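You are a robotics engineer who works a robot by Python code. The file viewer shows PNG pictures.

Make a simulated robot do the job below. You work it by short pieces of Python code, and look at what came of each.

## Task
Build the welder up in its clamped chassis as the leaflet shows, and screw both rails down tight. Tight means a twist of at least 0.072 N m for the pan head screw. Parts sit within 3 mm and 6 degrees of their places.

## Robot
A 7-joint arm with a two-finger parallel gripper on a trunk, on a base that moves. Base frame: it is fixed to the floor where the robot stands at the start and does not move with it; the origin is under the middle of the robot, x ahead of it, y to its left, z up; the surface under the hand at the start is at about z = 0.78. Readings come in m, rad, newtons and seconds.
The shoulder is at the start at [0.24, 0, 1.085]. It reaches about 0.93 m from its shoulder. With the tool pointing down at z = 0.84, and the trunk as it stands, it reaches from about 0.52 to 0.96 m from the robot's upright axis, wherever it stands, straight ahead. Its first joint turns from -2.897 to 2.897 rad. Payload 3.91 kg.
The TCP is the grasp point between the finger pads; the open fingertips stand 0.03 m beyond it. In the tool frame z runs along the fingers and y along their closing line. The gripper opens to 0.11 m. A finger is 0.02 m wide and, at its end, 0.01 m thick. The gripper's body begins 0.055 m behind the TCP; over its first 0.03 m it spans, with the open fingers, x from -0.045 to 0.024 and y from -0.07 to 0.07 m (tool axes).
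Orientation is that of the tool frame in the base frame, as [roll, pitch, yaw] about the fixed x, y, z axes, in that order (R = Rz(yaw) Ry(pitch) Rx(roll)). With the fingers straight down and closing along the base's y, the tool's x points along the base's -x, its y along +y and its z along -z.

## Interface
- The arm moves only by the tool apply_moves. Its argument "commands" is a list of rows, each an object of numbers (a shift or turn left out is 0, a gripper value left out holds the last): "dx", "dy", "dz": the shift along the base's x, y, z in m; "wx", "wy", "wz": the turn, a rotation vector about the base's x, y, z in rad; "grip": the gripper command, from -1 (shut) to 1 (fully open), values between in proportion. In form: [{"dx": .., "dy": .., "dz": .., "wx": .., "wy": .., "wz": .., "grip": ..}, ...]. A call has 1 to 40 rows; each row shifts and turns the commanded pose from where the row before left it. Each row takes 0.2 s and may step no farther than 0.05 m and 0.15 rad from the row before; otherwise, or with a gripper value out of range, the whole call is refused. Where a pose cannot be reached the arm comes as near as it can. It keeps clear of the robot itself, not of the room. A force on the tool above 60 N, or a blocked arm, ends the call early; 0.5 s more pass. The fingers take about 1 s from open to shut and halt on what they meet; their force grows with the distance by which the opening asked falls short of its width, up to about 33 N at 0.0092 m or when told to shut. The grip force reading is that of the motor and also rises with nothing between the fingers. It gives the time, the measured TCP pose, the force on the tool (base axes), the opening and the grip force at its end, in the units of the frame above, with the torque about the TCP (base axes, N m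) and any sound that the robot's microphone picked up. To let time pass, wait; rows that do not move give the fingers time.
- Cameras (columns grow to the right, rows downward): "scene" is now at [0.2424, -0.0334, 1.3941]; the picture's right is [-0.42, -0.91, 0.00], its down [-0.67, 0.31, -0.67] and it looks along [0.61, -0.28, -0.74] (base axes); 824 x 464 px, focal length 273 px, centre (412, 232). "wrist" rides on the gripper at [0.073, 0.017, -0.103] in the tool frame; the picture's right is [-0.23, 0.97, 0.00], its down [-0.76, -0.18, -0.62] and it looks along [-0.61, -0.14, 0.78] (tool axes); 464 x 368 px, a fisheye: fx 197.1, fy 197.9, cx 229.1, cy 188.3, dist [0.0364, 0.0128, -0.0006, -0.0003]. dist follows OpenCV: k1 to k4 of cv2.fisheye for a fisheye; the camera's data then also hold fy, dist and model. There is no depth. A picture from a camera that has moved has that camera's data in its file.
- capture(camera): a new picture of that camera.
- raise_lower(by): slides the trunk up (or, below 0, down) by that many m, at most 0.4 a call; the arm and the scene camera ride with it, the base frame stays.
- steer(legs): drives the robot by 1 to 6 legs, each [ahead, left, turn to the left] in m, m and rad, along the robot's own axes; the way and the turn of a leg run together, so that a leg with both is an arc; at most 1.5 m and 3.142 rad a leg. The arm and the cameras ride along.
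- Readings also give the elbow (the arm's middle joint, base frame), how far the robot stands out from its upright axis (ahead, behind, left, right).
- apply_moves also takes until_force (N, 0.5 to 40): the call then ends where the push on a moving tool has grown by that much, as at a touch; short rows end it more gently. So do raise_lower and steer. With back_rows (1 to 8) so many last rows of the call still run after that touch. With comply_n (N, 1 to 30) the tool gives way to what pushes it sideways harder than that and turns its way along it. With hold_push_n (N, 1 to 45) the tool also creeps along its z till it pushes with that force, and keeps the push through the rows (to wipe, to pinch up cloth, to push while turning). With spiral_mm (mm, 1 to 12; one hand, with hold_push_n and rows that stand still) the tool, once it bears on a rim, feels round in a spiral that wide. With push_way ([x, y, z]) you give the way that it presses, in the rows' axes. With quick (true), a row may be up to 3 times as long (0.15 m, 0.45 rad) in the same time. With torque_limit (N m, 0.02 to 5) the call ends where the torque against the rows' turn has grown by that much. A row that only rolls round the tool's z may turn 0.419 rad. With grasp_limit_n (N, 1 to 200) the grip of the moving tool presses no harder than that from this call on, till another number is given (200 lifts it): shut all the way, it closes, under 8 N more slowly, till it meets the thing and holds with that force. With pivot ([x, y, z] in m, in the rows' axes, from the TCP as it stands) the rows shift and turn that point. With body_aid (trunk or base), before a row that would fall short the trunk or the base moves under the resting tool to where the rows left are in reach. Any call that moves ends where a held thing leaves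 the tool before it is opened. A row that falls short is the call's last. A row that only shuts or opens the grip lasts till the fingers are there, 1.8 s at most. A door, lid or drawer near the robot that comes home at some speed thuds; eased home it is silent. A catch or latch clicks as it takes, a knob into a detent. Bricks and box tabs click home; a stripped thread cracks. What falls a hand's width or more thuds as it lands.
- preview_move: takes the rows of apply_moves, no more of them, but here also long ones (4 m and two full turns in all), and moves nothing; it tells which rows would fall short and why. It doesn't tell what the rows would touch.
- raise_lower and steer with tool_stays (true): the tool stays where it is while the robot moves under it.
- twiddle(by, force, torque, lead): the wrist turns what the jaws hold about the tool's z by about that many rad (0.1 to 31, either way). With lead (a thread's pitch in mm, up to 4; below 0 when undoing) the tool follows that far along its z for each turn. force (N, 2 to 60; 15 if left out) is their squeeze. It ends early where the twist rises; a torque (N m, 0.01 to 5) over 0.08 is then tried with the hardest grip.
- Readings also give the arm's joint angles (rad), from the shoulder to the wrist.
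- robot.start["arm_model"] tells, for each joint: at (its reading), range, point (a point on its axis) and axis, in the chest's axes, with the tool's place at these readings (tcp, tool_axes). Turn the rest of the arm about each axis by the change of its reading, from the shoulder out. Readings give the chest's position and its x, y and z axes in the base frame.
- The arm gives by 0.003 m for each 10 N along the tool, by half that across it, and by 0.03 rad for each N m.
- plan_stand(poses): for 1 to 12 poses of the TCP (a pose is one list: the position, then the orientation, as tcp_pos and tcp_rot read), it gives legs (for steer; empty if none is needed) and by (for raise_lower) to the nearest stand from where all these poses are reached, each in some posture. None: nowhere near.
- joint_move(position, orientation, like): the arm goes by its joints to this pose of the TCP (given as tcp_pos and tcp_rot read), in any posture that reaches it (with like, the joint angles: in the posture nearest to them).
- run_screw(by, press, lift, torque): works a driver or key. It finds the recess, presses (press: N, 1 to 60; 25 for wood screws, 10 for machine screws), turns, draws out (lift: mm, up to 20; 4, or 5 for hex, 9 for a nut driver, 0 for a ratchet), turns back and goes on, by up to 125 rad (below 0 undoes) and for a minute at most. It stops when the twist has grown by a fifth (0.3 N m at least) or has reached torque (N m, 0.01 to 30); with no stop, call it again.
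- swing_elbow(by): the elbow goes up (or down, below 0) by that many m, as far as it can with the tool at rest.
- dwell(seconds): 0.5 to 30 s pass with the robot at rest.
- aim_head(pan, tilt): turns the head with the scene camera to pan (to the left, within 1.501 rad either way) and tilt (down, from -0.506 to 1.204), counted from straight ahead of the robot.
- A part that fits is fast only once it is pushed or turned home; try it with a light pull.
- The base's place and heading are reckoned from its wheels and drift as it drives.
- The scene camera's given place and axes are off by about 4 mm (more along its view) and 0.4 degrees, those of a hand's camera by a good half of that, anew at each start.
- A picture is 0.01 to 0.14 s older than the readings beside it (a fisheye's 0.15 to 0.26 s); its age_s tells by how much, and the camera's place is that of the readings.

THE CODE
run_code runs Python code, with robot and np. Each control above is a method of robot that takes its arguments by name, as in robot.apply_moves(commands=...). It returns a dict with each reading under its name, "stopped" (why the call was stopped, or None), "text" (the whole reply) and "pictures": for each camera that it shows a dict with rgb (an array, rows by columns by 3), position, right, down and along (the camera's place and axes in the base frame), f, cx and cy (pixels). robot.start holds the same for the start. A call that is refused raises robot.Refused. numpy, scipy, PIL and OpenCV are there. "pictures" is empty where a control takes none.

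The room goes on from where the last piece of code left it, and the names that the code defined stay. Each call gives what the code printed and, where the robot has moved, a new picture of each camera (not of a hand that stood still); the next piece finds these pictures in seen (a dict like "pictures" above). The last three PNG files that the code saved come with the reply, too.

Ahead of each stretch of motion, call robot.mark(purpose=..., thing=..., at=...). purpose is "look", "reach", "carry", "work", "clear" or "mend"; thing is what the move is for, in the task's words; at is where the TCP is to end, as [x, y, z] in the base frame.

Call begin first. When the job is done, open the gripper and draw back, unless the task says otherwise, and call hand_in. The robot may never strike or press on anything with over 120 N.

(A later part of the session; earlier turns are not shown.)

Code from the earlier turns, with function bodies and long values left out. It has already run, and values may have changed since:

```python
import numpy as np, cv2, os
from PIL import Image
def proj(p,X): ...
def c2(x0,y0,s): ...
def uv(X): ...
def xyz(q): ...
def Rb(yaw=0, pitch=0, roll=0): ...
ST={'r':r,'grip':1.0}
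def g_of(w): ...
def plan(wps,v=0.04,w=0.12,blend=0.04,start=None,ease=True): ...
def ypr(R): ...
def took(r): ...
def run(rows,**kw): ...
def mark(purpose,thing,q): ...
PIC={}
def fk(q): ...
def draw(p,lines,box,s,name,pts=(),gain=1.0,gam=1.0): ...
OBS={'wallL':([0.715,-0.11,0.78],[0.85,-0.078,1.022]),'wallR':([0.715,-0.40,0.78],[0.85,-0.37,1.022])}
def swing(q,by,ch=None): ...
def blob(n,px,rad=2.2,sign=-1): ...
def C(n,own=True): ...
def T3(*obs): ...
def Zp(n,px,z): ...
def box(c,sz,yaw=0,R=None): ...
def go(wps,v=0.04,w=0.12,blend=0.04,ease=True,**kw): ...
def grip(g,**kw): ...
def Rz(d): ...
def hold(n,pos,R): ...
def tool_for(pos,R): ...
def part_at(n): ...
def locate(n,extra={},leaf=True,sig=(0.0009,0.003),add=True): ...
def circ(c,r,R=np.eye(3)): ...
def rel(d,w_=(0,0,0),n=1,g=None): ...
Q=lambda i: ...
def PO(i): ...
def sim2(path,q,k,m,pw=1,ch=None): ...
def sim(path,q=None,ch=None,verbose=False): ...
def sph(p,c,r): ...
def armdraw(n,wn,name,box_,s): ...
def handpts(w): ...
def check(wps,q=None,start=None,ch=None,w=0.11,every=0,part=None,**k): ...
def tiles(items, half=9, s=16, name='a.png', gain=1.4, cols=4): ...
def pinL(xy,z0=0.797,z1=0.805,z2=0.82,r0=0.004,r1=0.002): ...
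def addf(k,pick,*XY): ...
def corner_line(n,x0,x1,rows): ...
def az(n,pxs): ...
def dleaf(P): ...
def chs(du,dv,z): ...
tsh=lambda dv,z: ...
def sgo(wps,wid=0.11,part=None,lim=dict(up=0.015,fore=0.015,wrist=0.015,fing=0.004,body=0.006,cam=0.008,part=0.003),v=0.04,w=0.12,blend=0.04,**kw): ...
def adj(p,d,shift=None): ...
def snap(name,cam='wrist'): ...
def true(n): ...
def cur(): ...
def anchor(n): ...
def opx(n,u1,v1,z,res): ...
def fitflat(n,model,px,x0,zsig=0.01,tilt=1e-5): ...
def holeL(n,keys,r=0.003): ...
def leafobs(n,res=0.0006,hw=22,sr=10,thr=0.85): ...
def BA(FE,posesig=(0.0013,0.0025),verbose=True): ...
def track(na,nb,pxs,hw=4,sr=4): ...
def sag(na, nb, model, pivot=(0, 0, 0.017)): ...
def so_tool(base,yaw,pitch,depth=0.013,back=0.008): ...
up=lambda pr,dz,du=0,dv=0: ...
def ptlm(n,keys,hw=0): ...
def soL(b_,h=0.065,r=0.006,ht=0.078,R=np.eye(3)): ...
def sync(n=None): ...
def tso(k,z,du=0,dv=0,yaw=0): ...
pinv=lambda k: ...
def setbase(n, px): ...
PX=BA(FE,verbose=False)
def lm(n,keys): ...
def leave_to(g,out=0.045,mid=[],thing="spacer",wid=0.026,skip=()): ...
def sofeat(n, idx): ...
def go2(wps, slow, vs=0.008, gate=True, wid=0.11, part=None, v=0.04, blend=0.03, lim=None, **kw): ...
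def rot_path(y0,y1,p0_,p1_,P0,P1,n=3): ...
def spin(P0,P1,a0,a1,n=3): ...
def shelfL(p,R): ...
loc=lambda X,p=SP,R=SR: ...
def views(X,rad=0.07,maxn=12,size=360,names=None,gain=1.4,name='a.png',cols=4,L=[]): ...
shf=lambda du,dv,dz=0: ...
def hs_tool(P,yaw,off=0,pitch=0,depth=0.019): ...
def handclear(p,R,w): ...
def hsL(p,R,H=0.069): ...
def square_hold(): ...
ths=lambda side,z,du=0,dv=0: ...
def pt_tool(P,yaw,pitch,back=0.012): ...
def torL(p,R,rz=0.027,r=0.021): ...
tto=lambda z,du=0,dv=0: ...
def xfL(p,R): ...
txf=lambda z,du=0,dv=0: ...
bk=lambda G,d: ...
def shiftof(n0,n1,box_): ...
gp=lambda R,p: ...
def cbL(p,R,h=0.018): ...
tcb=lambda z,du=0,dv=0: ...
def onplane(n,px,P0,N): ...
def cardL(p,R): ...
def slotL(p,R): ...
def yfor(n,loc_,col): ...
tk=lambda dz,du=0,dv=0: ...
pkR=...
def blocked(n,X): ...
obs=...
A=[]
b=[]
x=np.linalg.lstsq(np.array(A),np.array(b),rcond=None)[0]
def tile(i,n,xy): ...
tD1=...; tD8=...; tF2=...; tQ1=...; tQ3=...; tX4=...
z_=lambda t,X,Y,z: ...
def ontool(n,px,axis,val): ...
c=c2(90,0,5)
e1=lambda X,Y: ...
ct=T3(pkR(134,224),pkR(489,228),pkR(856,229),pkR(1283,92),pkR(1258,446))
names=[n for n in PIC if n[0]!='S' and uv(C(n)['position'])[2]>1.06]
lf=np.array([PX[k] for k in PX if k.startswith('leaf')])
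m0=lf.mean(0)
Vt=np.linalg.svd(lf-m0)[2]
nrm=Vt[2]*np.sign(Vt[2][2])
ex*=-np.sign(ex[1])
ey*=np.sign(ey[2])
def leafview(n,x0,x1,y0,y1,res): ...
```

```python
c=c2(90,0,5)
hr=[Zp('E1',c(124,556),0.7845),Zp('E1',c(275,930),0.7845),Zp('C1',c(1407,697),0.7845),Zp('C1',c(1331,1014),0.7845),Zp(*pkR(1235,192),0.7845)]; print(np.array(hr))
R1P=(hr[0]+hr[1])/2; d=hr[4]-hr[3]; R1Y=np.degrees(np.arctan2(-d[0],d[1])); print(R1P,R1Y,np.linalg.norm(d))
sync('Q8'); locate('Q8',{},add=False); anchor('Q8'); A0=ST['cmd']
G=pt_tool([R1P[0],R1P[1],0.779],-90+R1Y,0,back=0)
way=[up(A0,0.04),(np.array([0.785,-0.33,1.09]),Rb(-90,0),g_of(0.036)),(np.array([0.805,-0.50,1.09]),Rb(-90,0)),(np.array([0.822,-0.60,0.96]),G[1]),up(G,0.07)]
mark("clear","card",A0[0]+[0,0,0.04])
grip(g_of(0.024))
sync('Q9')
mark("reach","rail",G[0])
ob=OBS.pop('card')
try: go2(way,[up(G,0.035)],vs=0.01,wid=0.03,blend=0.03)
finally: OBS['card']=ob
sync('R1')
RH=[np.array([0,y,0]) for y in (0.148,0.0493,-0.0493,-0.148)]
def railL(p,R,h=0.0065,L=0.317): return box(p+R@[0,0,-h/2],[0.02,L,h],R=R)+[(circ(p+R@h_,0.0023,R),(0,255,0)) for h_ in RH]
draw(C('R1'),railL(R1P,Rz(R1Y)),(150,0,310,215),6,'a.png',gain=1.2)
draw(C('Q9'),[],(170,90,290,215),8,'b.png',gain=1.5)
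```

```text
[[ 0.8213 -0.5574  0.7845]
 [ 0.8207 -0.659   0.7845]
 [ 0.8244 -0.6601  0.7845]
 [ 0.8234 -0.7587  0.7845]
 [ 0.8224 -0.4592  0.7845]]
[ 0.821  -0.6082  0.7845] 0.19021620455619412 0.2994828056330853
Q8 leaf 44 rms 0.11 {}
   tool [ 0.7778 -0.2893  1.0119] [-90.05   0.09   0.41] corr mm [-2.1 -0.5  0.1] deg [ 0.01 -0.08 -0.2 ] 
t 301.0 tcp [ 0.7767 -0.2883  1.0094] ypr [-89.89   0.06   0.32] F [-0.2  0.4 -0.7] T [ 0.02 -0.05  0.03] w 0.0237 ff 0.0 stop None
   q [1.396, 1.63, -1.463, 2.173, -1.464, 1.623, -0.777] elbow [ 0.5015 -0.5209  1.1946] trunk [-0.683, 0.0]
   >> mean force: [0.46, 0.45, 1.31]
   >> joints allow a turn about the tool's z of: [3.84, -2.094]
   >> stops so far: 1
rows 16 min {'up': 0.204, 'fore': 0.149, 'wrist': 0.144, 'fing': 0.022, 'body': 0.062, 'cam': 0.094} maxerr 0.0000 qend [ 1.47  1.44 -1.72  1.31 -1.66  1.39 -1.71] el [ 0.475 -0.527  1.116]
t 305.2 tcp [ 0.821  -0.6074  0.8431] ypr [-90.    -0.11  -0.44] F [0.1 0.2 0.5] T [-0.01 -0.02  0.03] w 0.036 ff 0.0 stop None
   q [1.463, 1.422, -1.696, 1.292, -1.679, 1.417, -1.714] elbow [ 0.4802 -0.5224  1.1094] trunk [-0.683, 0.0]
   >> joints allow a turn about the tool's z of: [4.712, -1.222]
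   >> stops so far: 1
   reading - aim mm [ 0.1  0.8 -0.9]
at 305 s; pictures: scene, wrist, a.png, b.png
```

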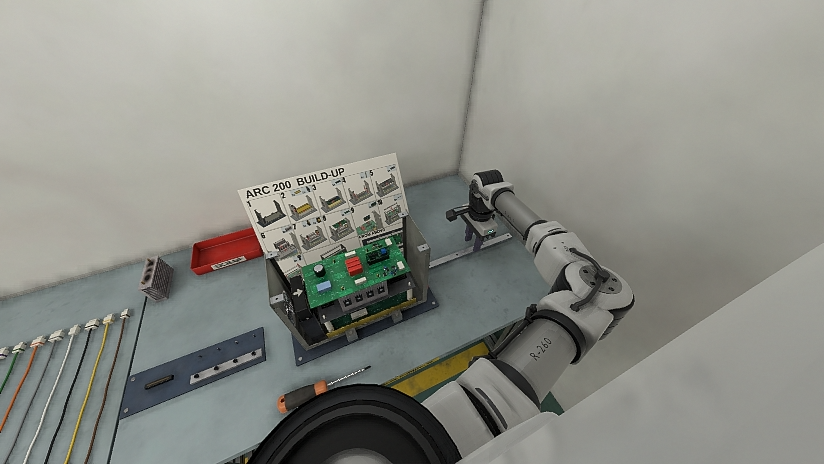

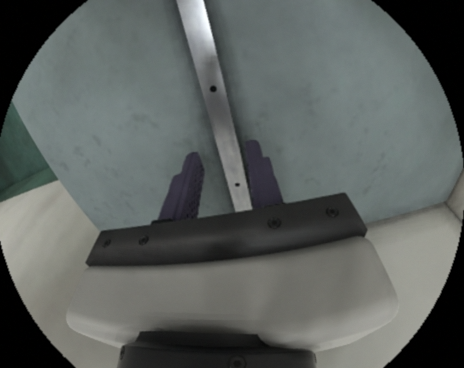

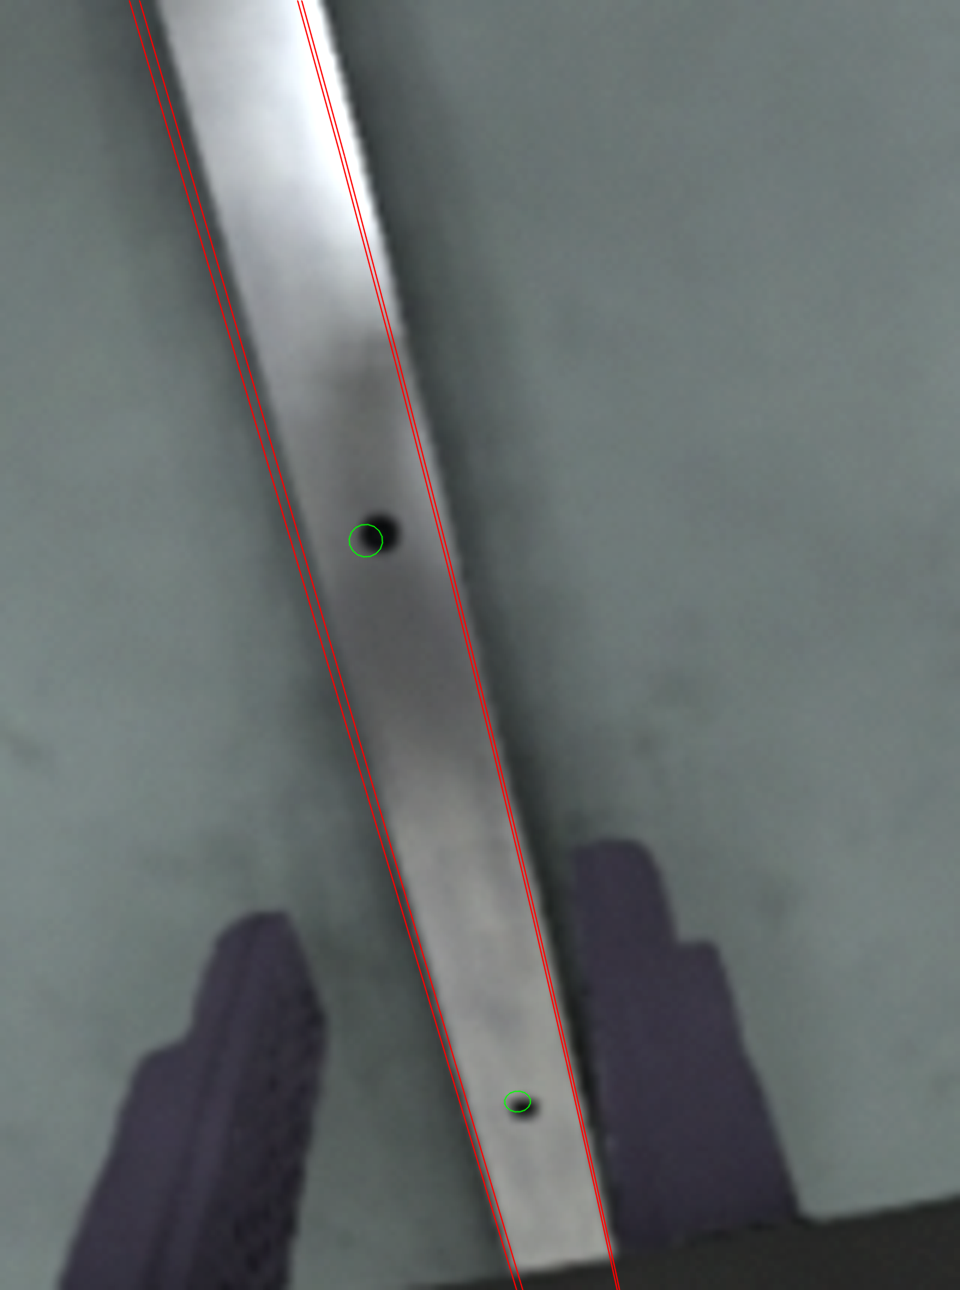

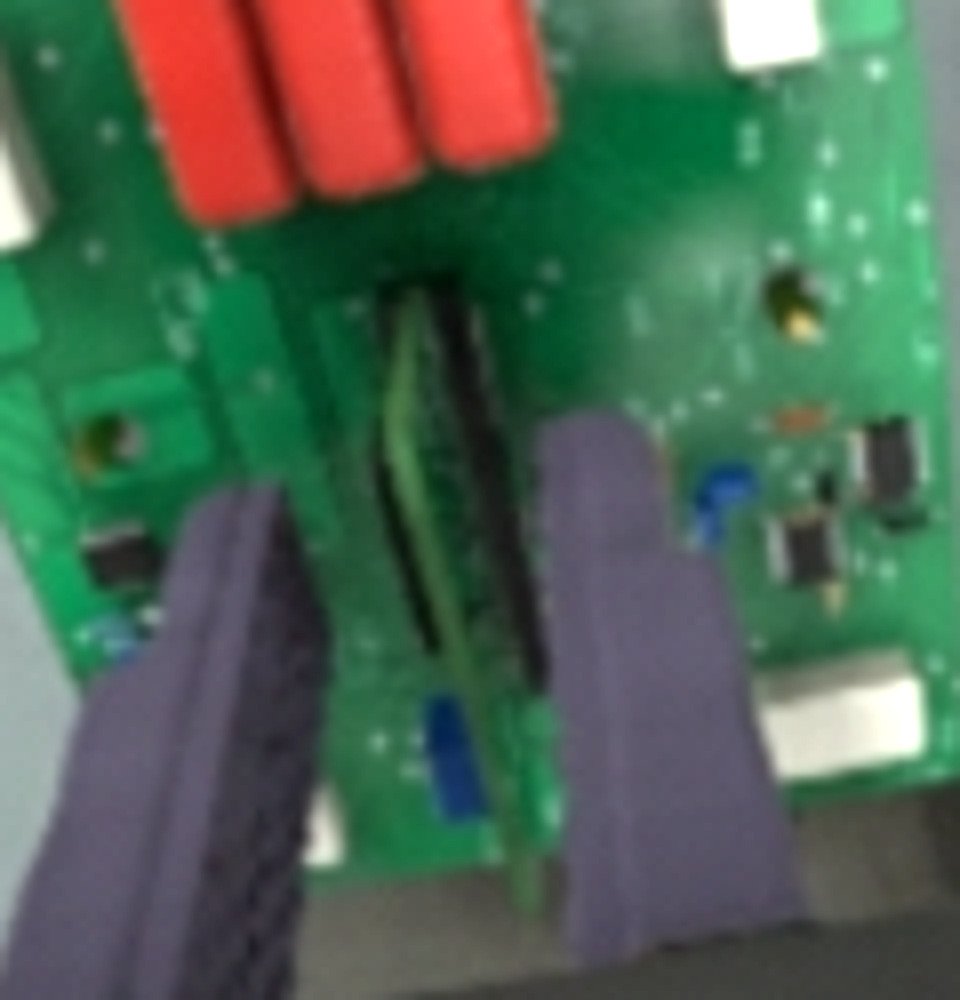

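```python
RH=[np.array([0,y,0]) for y in (0.1477,0.05,-0.05,-0.1477)]
def hole(n,X,r=0.004):
    px=proj(C(n),xyz(X)); d=np.linalg.norm(xyz(X)-C(n)['position']); return blob(n,px,max(3,r/d*197),-1)[1:]
c=c2(150,0,6)
hb=[blob('R1',np.array(c(379,535)),5,-1)[1:],blob('R1',np.array(c(521,1108)),4,-1)[1:]]; print(hb,c(379,535),c(521,1108))
rp,rR=fitflat('R1',RH[1:3],hb,[*R1P[:2],0.786,R1Y],zsig=0.005)
R1P=rp; R1Y=np.degrees(np.arctan2(rR[1,0],rR[0,0]))
G=pt_tool([R1P[0],R1P[1],0.779],-90+R1Y,0,back=0); anchor('R1')
go([up(G,0.012)],v=0.008)
r=go([up(G,-0.004)],v=0.002,ease=False,until_force=3); ST['cmd']=None
sync('R2')
hb=[hole('R2',R1P+rR@RH[1]),hole('R2',R1P+rR@RH[2])]; 
draw(C('R2'),railL(R1P,rR,0.008),(150,0,310,215),6,'a.png',gain=1.2)
```

```text
[(np.float64(212.77568784989072), np.float64(88.50512054818414)), (np.float64(236.88942003548115), np.float64(184.2785090168521))] (212.66666666666666, 88.66666666666667) (236.33333333333331, 184.16666666666666)
R1 pose [ 0.8226 -0.6082  0.7859] yaw -0.51 tilt [0. 0.] res [-0. -0.  0.  0.]
t 306.5 tcp [ 0.8219 -0.6096  0.8207] ypr [-90.4    0.17  -0.03] F [ 0.  -0.4 -0.2] T [-0.02 -0.04  0.  ] w 0.036 ff 0.0 stop None
   q [1.457, 1.393, -1.717, 1.271, -1.702, 1.379, -1.712] elbow [ 0.4788 -0.5228  1.1012] trunk [-0.683, 0.0]
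   >> joints allow a turn about the tool's z of: [5.061, -1.222]
   >> stops so far: 1
   reading - aim mm [-0.7 -1.4 -0.3] deg [-0.17  0.04  0.11]
t 308.7 tcp [ 0.8212 -0.6097  0.8087] ypr [-90.4    0.17  -0.03] F [-0.7  0.2  1.6] T [-0.    0.02  0.02] w 0.036 ff 0.1 stop stopped in row 8: the force on the tool changed by as much as was asked; the commanded pose now lies on the row's line, as far along as the tool got
   q [1.452, 1.379, -1.728, 1.255, -1.71, 1.363, -1.719] elbow [ 0.4792 -0.5215  1.0914] trunk [-0.683, -0.001]
   >> joints allow a turn about the tool's z of: [5.061, -1.222]
   >> stops so far: 1
   >> stopped in row 8: the force on the tool changed by as much as was asked; the commanded pose now lies on the row's line, as far along as the tool got
at 309 s; pictures: scene, wrist, a.png
```

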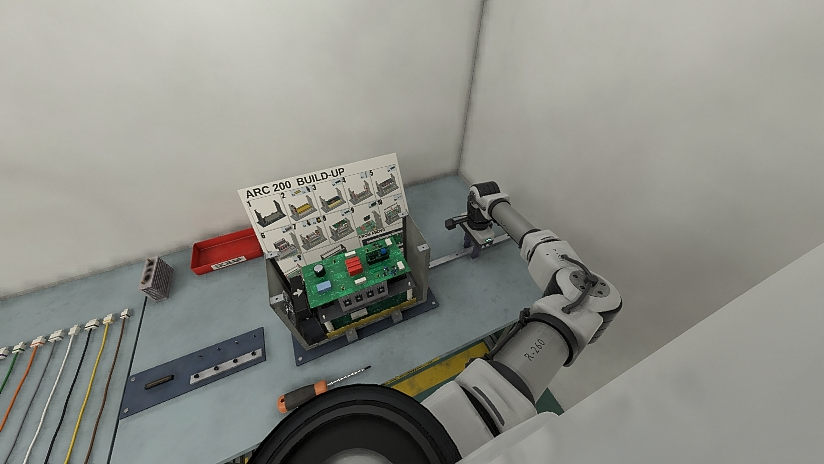

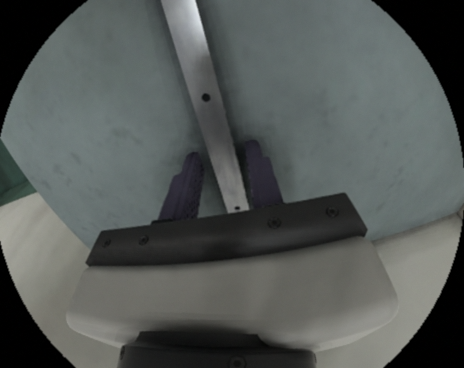

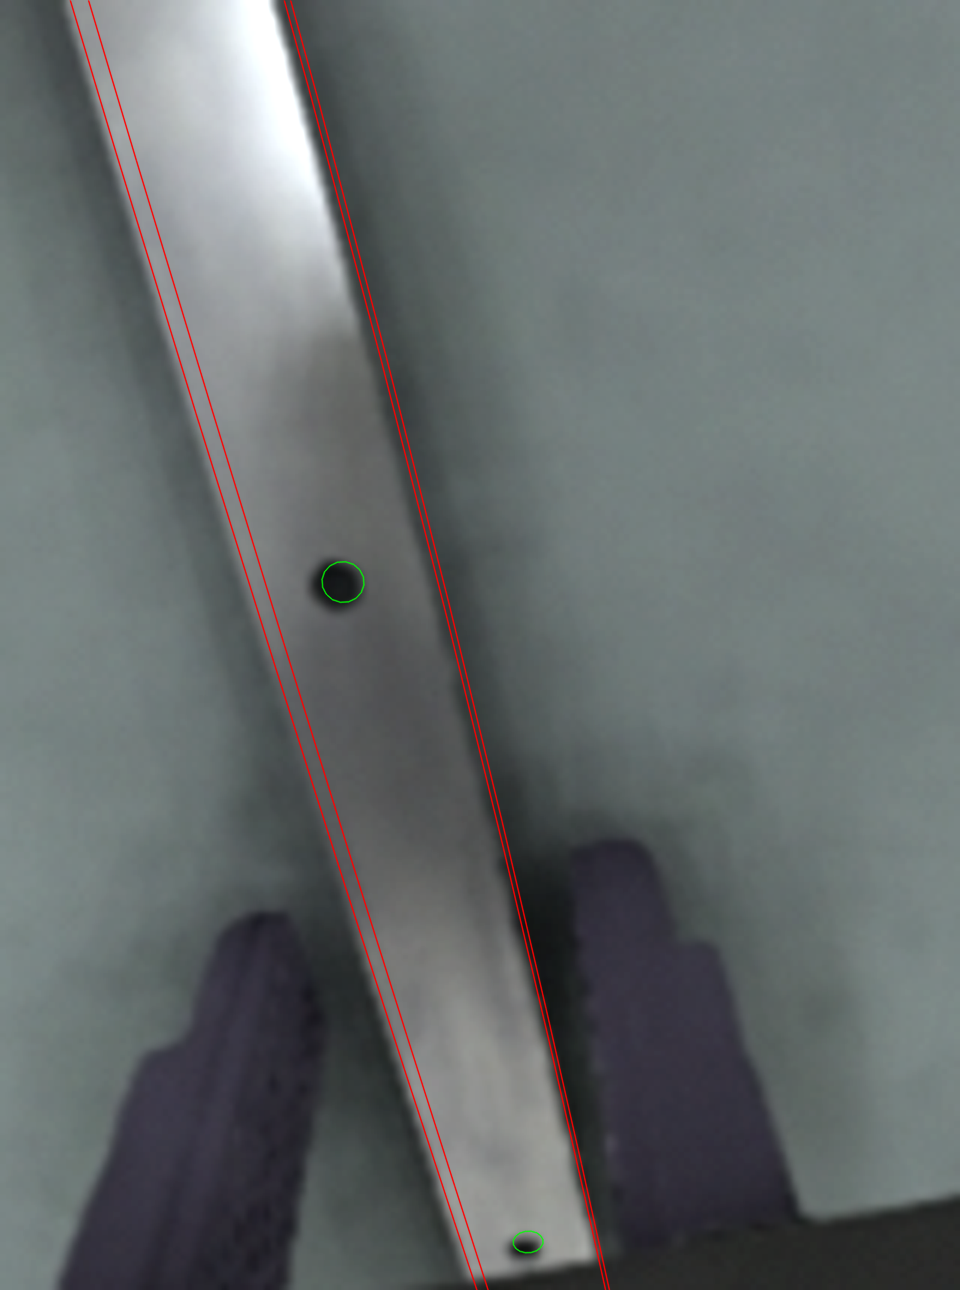

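```python
run(rel([0,0,0.001],g=g_of(0.03))); grip(-1)
ST['cmd']=None; sync('R3'); anchor('R3'); A0=ST['cmd']
mark("carry","rail",[0.8353,-0.2376,1.05])
go([up(A0,0.03)],v=0.01)
sync('R4')
for n in ('R3','R4'):
    hb=[blob(n,(205.5,97),6,-1)[1:],blob(n,(237,208),3.5,-1)[1:]]; print(n,np.round(hb,2))
ims=[draw(C(n),[],(150,0,270,215),6,None,gain=1.2) for n in ('R3','R4')]
Image.fromarray(np.hstack(ims)).save('a.png')
```

```text
t 310.5 tcp [ 0.821  -0.6085  0.8099] ypr [-90.4    0.17  -0.03] F [ 0.9 -0.5 -0.1] T [-0.    0.02  0.  ] w 0.0304 ff 0.1 stop None
   q [1.452, 1.381, -1.728, 1.257, -1.709, 1.365, -1.717] elbow [ 0.4802 -0.5203  1.0958] trunk [-0.683, -0.001]
   >> joints allow a turn about the tool's z of: [5.061, -1.222]
   >> stops so far: 1
t 311.2 tcp [ 0.8211 -0.6085  0.8099] ypr [-90.4    0.17  -0.03] F [-0.2  1.1  0. ] T [-0.    0.03 -0.02] w 0.0183 ff 33.2 stop None
   q [1.452, 1.381, -1.728, 1.257, -1.709, 1.363, -1.717] elbow [ 0.4802 -0.5203  1.0958] trunk [-0.683, -0.001]
   >> mean force: [0.2, -0.35, 0.02]
   >> joints allow a turn about the tool's z of: [5.061, -1.222]
   >> stops so far: 1
t 312.7 tcp [ 0.8222 -0.6084  0.8397] ypr [-90.4    0.17  -0.03] F [-0.1 -0.3 -2.3] T [ 0.02 -0.03 -0.01] w 0.0183 ff 33.0 stop None
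   q [1.461, 1.422, -1.705, 1.288, -1.681, 1.401, -1.705] elbow [ 0.4788 -0.523   1.1074] trunk [-0.683, -0.001]
   >> joints allow a turn about the tool's z of: [4.712, -1.222]
   >> stops so far: 1
   reading - aim mm [ 1.   0.2 -0.6] deg [-0.03  0.01 -0.1 ]
R3 [[204.74  96.68]
 [237.35 207.32]]
R4 [[204.73  96.78]
 [237.86 211.82]]
at 313 s; pictures: scene, wrist, a.png
```

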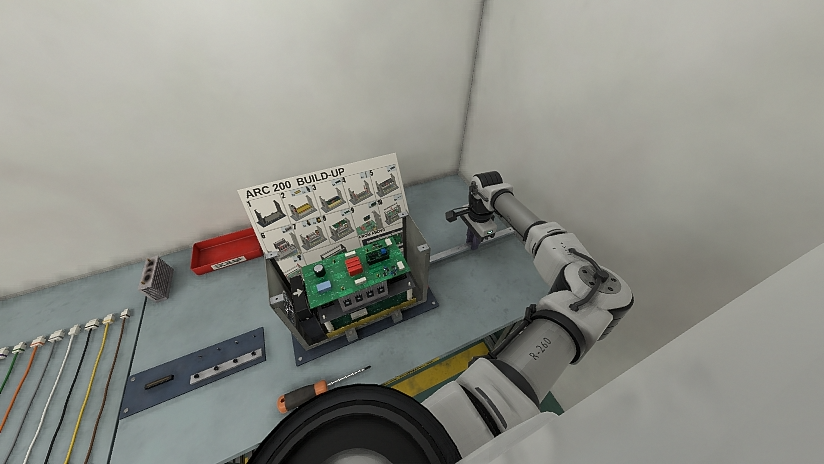

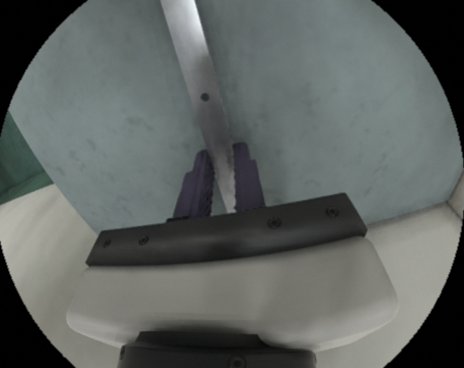

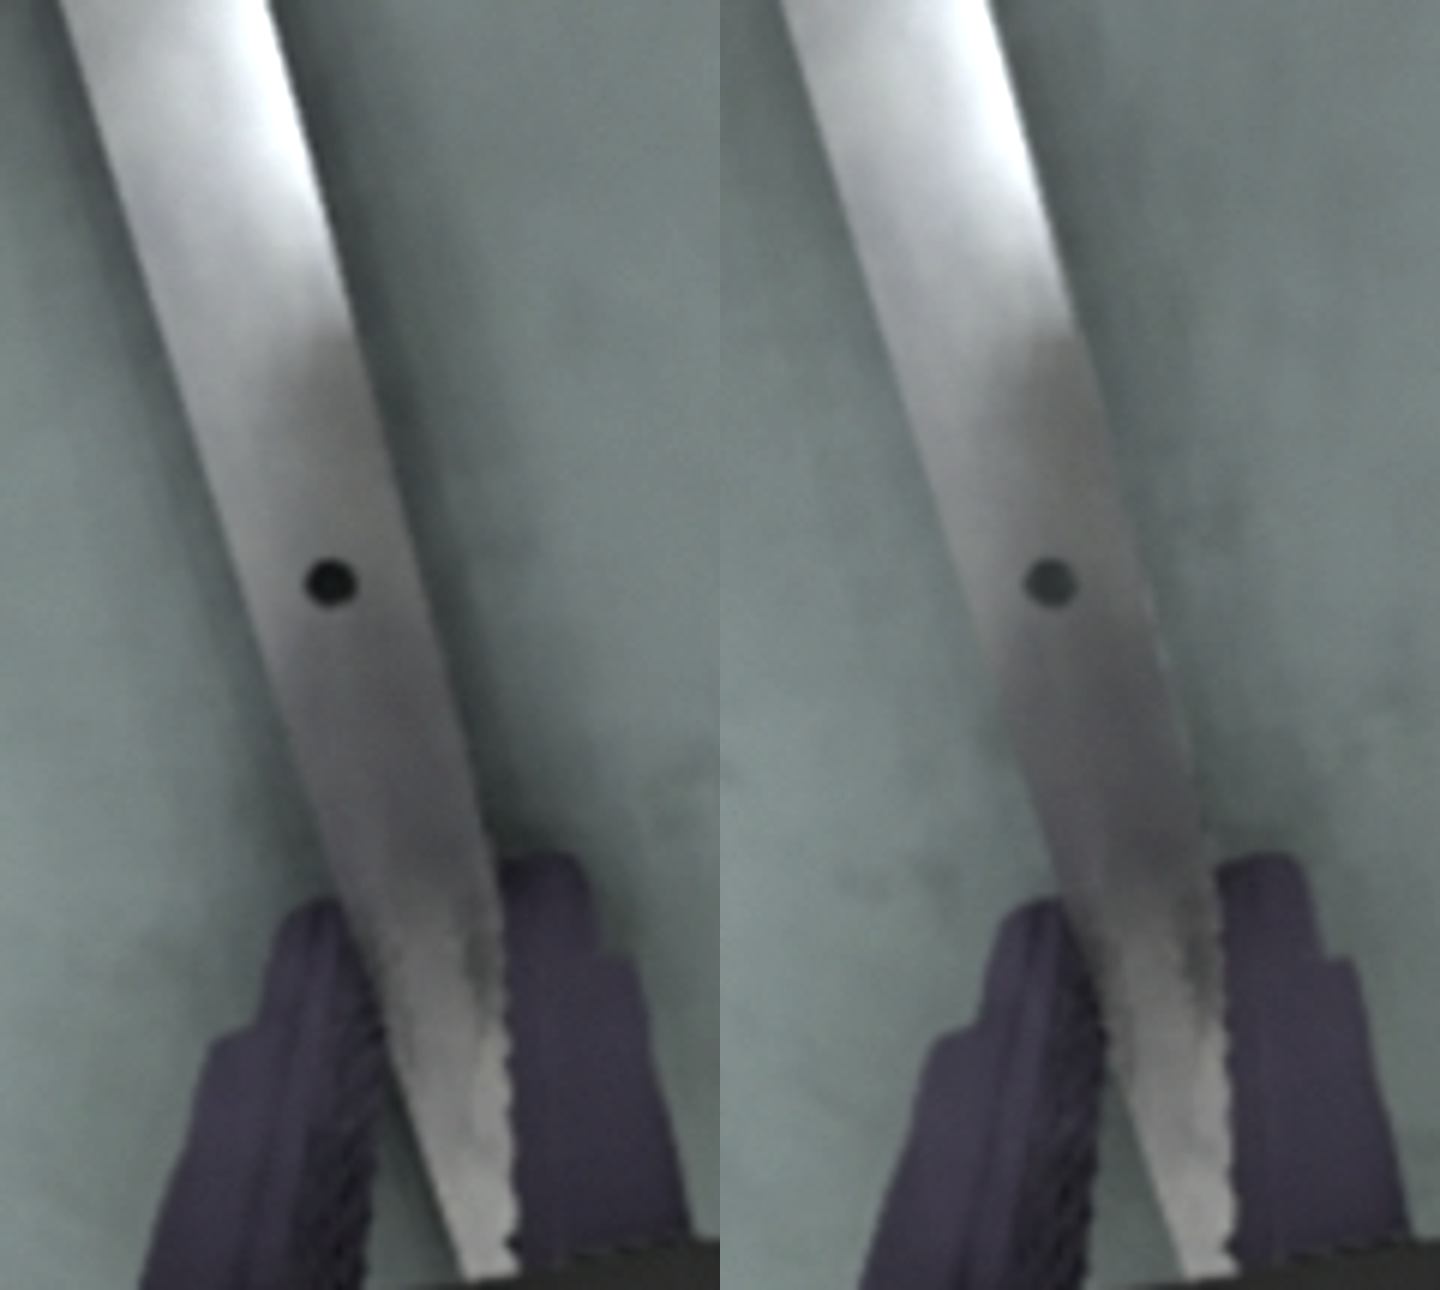

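```python
import inspect
import dis
from PIL import Image
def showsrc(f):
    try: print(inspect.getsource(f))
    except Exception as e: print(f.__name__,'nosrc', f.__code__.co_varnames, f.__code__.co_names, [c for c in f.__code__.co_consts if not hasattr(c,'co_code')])
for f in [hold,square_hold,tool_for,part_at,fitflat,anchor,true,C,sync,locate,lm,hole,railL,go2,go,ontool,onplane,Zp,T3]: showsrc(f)
print(ST['held'],ST['E'],ST['shift'],ST['pose'])
print([k for k in PIC.keys()][-30:])
for n in ['R2','R3','R4']:
    draw(C(n),[],(0,0,464,368),2,n+'.png')
```

```text
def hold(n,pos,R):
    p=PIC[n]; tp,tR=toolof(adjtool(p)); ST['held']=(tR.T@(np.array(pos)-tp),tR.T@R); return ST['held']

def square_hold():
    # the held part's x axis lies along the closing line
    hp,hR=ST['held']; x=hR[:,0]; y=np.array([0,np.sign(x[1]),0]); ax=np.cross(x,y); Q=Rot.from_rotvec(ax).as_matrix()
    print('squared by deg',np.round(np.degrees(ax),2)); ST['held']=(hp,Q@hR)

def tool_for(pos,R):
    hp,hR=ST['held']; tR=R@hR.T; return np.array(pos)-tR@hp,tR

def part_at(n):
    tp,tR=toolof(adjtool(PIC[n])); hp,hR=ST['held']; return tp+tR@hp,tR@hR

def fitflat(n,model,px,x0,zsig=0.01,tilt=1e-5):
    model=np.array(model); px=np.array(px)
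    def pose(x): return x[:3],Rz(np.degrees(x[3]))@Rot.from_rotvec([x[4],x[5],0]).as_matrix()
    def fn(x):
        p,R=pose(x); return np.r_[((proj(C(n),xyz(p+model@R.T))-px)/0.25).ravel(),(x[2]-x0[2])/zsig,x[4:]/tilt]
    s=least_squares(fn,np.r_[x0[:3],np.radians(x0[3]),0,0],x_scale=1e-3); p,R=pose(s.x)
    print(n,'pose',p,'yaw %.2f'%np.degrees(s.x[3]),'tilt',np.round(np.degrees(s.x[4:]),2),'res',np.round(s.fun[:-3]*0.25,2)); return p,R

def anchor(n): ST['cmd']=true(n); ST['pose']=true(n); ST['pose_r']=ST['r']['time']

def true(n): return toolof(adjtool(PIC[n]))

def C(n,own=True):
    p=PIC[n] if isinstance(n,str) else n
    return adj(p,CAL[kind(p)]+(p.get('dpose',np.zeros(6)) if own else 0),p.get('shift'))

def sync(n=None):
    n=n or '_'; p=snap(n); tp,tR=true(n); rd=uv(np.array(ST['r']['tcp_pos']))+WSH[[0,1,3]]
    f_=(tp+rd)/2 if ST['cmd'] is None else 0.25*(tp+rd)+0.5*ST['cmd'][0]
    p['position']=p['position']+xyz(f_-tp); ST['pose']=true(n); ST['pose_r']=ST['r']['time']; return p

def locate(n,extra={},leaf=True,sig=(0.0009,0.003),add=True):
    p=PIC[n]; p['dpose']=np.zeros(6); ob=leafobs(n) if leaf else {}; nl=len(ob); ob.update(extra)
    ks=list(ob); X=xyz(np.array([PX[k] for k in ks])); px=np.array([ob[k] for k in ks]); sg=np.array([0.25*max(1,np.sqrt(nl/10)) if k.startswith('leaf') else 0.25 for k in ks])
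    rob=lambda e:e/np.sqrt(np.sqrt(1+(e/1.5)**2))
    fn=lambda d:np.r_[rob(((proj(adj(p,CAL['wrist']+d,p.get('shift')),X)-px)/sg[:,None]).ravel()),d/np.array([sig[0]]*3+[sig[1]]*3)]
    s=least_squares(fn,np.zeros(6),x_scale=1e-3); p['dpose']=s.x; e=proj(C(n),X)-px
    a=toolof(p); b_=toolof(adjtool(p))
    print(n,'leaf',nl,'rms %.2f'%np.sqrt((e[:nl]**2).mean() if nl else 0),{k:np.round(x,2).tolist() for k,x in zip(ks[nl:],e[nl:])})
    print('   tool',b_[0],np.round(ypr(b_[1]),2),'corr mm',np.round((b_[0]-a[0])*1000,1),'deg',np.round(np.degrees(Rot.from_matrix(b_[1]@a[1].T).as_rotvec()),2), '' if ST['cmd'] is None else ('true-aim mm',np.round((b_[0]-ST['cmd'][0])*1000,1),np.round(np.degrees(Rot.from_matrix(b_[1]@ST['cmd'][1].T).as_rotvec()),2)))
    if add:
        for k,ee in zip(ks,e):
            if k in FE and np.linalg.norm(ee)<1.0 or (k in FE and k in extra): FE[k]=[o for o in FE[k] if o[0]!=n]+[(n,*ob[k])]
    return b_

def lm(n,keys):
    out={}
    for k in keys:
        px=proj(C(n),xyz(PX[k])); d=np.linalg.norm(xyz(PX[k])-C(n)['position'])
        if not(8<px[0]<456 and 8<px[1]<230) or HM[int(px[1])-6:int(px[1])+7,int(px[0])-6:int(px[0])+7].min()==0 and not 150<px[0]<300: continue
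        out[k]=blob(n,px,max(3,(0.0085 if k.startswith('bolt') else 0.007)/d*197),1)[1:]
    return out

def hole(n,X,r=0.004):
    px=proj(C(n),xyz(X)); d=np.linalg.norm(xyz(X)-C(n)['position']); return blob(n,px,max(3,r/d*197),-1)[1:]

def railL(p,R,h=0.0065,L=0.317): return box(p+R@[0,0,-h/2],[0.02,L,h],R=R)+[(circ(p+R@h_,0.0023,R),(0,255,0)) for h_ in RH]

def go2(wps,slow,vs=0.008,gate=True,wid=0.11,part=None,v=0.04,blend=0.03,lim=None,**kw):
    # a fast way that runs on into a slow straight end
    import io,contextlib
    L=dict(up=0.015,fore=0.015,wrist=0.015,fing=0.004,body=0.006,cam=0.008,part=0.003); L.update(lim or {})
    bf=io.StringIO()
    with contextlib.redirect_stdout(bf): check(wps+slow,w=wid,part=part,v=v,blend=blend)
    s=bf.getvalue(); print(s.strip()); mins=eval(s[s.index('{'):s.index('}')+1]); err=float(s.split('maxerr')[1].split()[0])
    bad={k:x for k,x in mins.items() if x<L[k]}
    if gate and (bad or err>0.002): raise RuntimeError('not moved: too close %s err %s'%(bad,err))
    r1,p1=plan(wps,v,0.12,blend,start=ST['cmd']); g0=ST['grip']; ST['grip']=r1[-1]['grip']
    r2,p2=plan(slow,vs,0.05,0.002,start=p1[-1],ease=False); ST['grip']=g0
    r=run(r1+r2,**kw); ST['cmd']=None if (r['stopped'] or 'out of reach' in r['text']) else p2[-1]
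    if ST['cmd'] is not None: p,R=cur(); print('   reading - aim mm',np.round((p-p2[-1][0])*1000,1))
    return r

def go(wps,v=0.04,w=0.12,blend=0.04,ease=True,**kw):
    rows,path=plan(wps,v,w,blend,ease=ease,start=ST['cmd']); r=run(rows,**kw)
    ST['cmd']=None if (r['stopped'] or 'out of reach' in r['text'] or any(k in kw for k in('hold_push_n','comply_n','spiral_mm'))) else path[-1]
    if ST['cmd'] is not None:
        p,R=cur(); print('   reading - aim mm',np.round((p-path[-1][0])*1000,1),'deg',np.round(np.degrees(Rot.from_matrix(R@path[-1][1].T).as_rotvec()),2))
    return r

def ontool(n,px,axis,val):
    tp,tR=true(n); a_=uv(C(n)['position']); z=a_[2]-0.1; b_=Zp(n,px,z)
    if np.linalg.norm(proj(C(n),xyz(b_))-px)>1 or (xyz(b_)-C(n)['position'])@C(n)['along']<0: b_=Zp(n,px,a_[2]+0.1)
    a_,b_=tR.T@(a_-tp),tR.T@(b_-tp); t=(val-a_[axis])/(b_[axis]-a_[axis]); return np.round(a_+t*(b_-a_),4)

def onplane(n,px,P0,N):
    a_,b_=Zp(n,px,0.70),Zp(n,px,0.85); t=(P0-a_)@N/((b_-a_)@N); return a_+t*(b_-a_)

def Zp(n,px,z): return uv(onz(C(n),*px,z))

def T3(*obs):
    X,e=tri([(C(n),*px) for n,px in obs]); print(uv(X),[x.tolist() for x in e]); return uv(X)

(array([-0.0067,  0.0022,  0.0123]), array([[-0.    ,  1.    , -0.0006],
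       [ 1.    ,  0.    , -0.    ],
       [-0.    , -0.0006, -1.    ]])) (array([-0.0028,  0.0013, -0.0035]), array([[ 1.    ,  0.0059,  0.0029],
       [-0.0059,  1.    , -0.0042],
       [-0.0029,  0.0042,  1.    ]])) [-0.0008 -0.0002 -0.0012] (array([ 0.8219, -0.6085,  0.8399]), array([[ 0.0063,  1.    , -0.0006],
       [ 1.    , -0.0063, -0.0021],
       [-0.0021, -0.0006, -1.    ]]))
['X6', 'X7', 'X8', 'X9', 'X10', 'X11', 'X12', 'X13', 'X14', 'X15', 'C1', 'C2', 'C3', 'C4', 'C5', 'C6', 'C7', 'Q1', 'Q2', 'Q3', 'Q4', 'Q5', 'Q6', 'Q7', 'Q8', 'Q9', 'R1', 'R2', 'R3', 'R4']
at 313 s; pictures: R2.png, R3.png, R4.png
```

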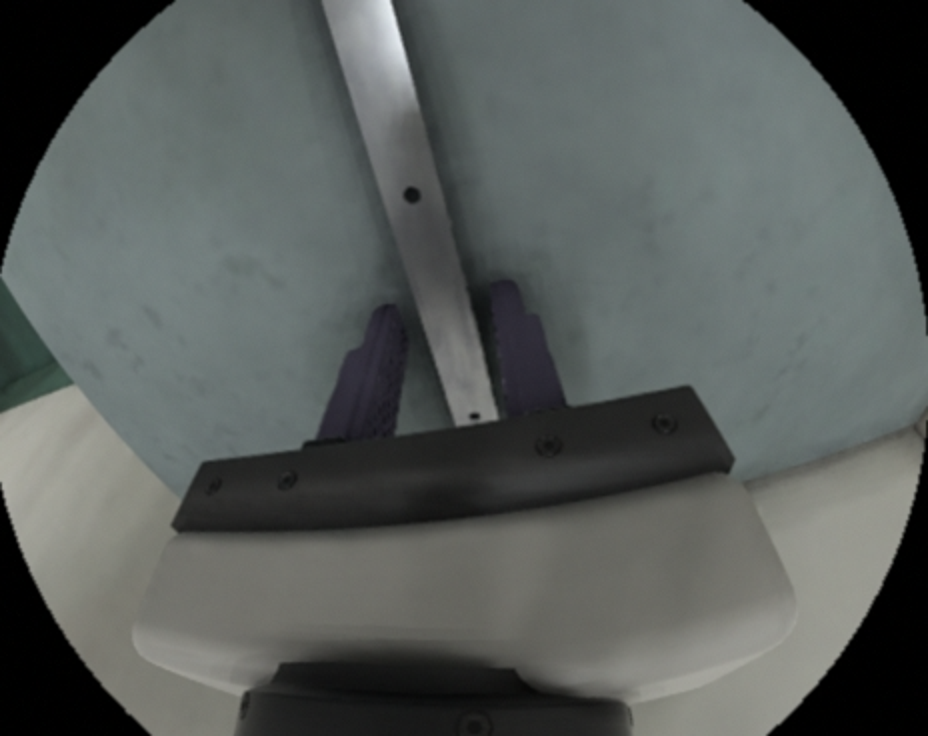

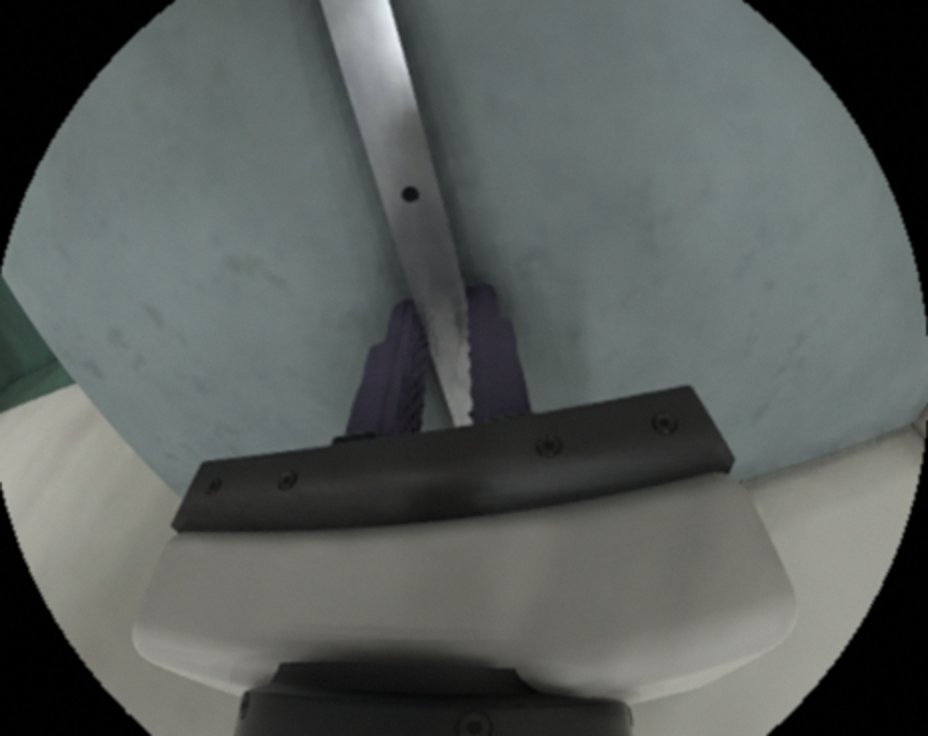

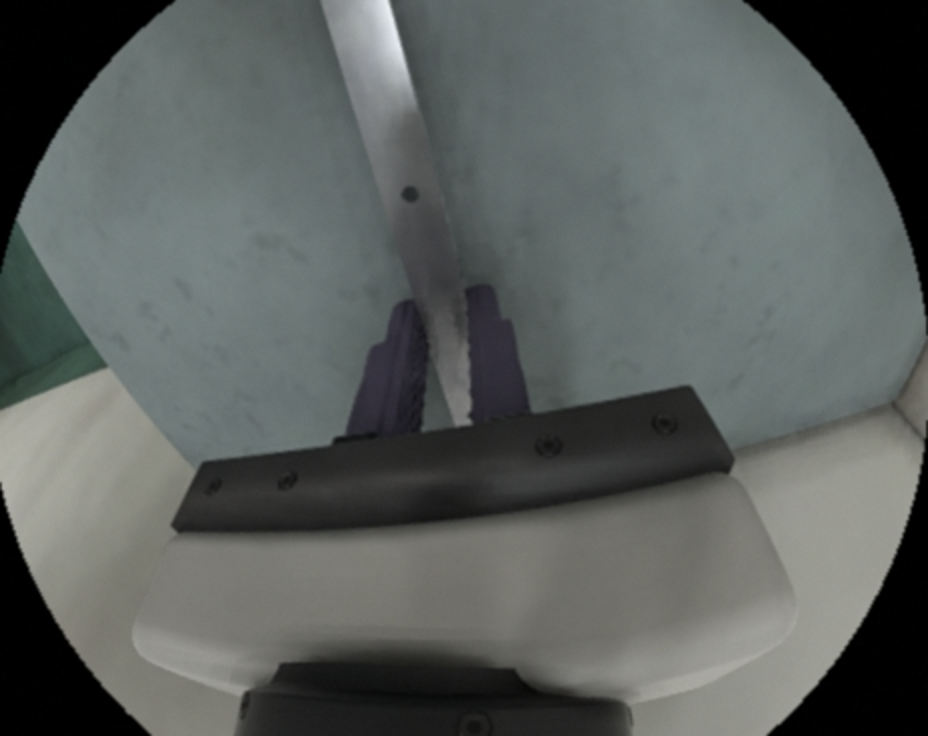

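```python
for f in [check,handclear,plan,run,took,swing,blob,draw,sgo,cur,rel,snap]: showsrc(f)
h2a=blob('R2',(206,97),5,-1); h2b=blob('R2',(237,207),3,-1); h3=blob('R3',(205,97),5,-1); h4=blob('R4',(205,97),5,-1)
print(h2a,h2b,h3,h4)
p2_,R2_=fitflat('R2',[RH[1],RH[2]],[h2a[1:],h2b[1:]],[0.8226,-0.6082,0.786,-0.5],zsig=0.003)
for n in ['R2','R3','R4']: print(n,true(n)[0],ypr(true(n)[1]))
```

```text
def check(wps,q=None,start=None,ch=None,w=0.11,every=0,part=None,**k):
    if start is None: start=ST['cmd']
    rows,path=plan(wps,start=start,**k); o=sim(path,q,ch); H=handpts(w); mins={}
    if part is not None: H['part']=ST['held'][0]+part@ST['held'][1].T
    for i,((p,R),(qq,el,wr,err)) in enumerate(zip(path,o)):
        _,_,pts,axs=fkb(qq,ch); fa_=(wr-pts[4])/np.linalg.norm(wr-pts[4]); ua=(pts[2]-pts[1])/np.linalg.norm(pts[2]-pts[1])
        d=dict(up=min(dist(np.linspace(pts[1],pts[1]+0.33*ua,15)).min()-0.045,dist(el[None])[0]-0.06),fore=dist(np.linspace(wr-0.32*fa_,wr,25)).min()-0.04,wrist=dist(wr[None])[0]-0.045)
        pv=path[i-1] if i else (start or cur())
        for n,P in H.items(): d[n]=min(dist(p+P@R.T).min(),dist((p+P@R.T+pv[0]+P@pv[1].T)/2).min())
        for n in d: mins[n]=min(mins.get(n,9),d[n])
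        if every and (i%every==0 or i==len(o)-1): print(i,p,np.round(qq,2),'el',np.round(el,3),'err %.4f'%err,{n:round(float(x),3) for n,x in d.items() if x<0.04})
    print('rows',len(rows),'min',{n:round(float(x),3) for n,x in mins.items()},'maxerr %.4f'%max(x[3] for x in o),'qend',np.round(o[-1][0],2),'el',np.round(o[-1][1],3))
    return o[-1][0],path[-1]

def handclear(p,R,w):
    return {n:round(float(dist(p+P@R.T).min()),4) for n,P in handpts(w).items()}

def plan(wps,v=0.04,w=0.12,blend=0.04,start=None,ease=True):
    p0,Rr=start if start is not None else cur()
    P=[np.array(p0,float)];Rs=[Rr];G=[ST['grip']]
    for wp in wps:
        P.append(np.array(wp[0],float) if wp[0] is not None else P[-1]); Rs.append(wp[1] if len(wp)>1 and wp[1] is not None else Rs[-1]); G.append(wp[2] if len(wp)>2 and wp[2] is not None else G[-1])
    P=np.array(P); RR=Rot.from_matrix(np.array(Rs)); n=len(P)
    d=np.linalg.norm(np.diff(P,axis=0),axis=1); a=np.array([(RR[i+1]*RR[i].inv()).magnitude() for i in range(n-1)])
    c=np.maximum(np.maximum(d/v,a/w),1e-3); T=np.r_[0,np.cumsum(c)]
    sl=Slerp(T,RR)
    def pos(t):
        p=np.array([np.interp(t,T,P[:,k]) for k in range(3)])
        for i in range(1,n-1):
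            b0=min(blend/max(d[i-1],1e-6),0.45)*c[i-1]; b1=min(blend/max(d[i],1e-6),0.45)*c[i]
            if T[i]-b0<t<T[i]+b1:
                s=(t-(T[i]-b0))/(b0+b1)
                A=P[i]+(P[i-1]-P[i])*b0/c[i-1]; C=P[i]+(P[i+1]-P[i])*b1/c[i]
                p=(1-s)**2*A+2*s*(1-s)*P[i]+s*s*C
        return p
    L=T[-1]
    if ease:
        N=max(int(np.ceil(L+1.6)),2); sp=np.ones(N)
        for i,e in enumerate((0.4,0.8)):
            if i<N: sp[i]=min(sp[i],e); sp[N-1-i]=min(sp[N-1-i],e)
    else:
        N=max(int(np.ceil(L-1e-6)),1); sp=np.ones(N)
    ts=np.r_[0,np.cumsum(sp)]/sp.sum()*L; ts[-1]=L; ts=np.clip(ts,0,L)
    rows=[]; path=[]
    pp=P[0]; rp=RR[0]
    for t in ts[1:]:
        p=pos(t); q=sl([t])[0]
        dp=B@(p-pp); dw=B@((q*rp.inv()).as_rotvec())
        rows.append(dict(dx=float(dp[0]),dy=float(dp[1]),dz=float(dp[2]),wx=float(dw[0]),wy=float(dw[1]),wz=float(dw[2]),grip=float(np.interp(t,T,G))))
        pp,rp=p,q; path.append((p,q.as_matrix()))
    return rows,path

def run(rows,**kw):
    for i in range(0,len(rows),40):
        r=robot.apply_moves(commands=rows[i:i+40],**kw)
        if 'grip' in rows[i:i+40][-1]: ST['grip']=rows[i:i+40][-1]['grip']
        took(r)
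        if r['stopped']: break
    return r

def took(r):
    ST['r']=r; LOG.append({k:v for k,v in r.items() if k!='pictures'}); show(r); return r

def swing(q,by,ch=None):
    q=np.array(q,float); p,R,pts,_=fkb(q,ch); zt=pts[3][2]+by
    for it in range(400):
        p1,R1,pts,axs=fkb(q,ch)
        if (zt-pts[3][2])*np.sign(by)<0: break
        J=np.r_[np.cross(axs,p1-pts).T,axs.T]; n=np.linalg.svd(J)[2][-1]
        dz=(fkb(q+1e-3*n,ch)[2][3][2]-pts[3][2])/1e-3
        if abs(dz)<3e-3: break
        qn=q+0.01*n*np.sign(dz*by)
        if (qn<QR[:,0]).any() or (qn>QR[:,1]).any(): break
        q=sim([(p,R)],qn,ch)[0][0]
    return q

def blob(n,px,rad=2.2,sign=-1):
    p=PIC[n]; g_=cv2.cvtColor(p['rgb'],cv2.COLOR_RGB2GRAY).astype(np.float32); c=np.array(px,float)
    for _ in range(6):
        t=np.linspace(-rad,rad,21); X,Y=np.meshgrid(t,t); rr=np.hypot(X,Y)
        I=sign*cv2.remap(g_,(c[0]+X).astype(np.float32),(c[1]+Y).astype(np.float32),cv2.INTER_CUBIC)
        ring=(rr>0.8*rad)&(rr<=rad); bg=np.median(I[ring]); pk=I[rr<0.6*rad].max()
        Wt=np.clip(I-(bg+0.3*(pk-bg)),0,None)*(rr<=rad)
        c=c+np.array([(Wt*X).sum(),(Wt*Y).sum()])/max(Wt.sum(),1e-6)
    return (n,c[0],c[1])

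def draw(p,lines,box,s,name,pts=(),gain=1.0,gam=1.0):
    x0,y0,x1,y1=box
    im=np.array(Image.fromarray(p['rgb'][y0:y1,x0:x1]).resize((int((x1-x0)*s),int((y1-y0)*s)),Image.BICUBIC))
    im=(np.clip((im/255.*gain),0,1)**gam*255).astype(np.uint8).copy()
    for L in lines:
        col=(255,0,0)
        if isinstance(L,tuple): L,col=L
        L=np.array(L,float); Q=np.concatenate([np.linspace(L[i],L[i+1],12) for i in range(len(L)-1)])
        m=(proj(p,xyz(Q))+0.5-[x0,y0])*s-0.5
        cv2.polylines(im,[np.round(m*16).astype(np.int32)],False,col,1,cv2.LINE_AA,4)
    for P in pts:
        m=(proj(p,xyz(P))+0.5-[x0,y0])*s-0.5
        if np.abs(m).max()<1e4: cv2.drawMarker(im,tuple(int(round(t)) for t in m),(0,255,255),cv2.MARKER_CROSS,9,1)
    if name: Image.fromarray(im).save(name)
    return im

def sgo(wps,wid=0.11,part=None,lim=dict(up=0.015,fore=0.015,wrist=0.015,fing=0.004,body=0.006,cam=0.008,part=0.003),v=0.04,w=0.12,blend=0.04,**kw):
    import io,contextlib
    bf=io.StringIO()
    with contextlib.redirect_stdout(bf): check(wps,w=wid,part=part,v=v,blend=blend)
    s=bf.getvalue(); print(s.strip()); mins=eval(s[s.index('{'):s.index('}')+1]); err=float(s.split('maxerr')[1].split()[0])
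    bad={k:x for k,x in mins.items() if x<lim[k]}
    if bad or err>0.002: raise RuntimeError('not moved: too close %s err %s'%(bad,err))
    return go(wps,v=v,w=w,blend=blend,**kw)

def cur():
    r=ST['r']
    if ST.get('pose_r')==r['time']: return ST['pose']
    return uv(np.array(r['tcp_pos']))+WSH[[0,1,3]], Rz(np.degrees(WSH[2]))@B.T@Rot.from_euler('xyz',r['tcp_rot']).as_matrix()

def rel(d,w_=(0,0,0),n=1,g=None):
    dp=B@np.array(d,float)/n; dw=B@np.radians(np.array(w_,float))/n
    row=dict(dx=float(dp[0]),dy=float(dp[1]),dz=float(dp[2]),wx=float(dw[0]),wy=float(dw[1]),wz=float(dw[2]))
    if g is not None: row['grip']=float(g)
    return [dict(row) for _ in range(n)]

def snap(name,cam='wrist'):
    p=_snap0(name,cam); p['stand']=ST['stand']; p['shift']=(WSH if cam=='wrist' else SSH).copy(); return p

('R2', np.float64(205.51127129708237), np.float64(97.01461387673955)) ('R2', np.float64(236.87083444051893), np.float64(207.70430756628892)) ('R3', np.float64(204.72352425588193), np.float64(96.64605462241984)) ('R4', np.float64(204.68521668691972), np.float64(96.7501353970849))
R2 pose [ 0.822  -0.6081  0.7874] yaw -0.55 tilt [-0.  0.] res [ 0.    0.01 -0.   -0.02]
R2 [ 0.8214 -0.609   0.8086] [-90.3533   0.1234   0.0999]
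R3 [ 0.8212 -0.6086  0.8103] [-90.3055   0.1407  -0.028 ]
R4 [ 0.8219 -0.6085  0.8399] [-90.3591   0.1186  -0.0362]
at 313 s; pictures: none, as the robot has not moved
```

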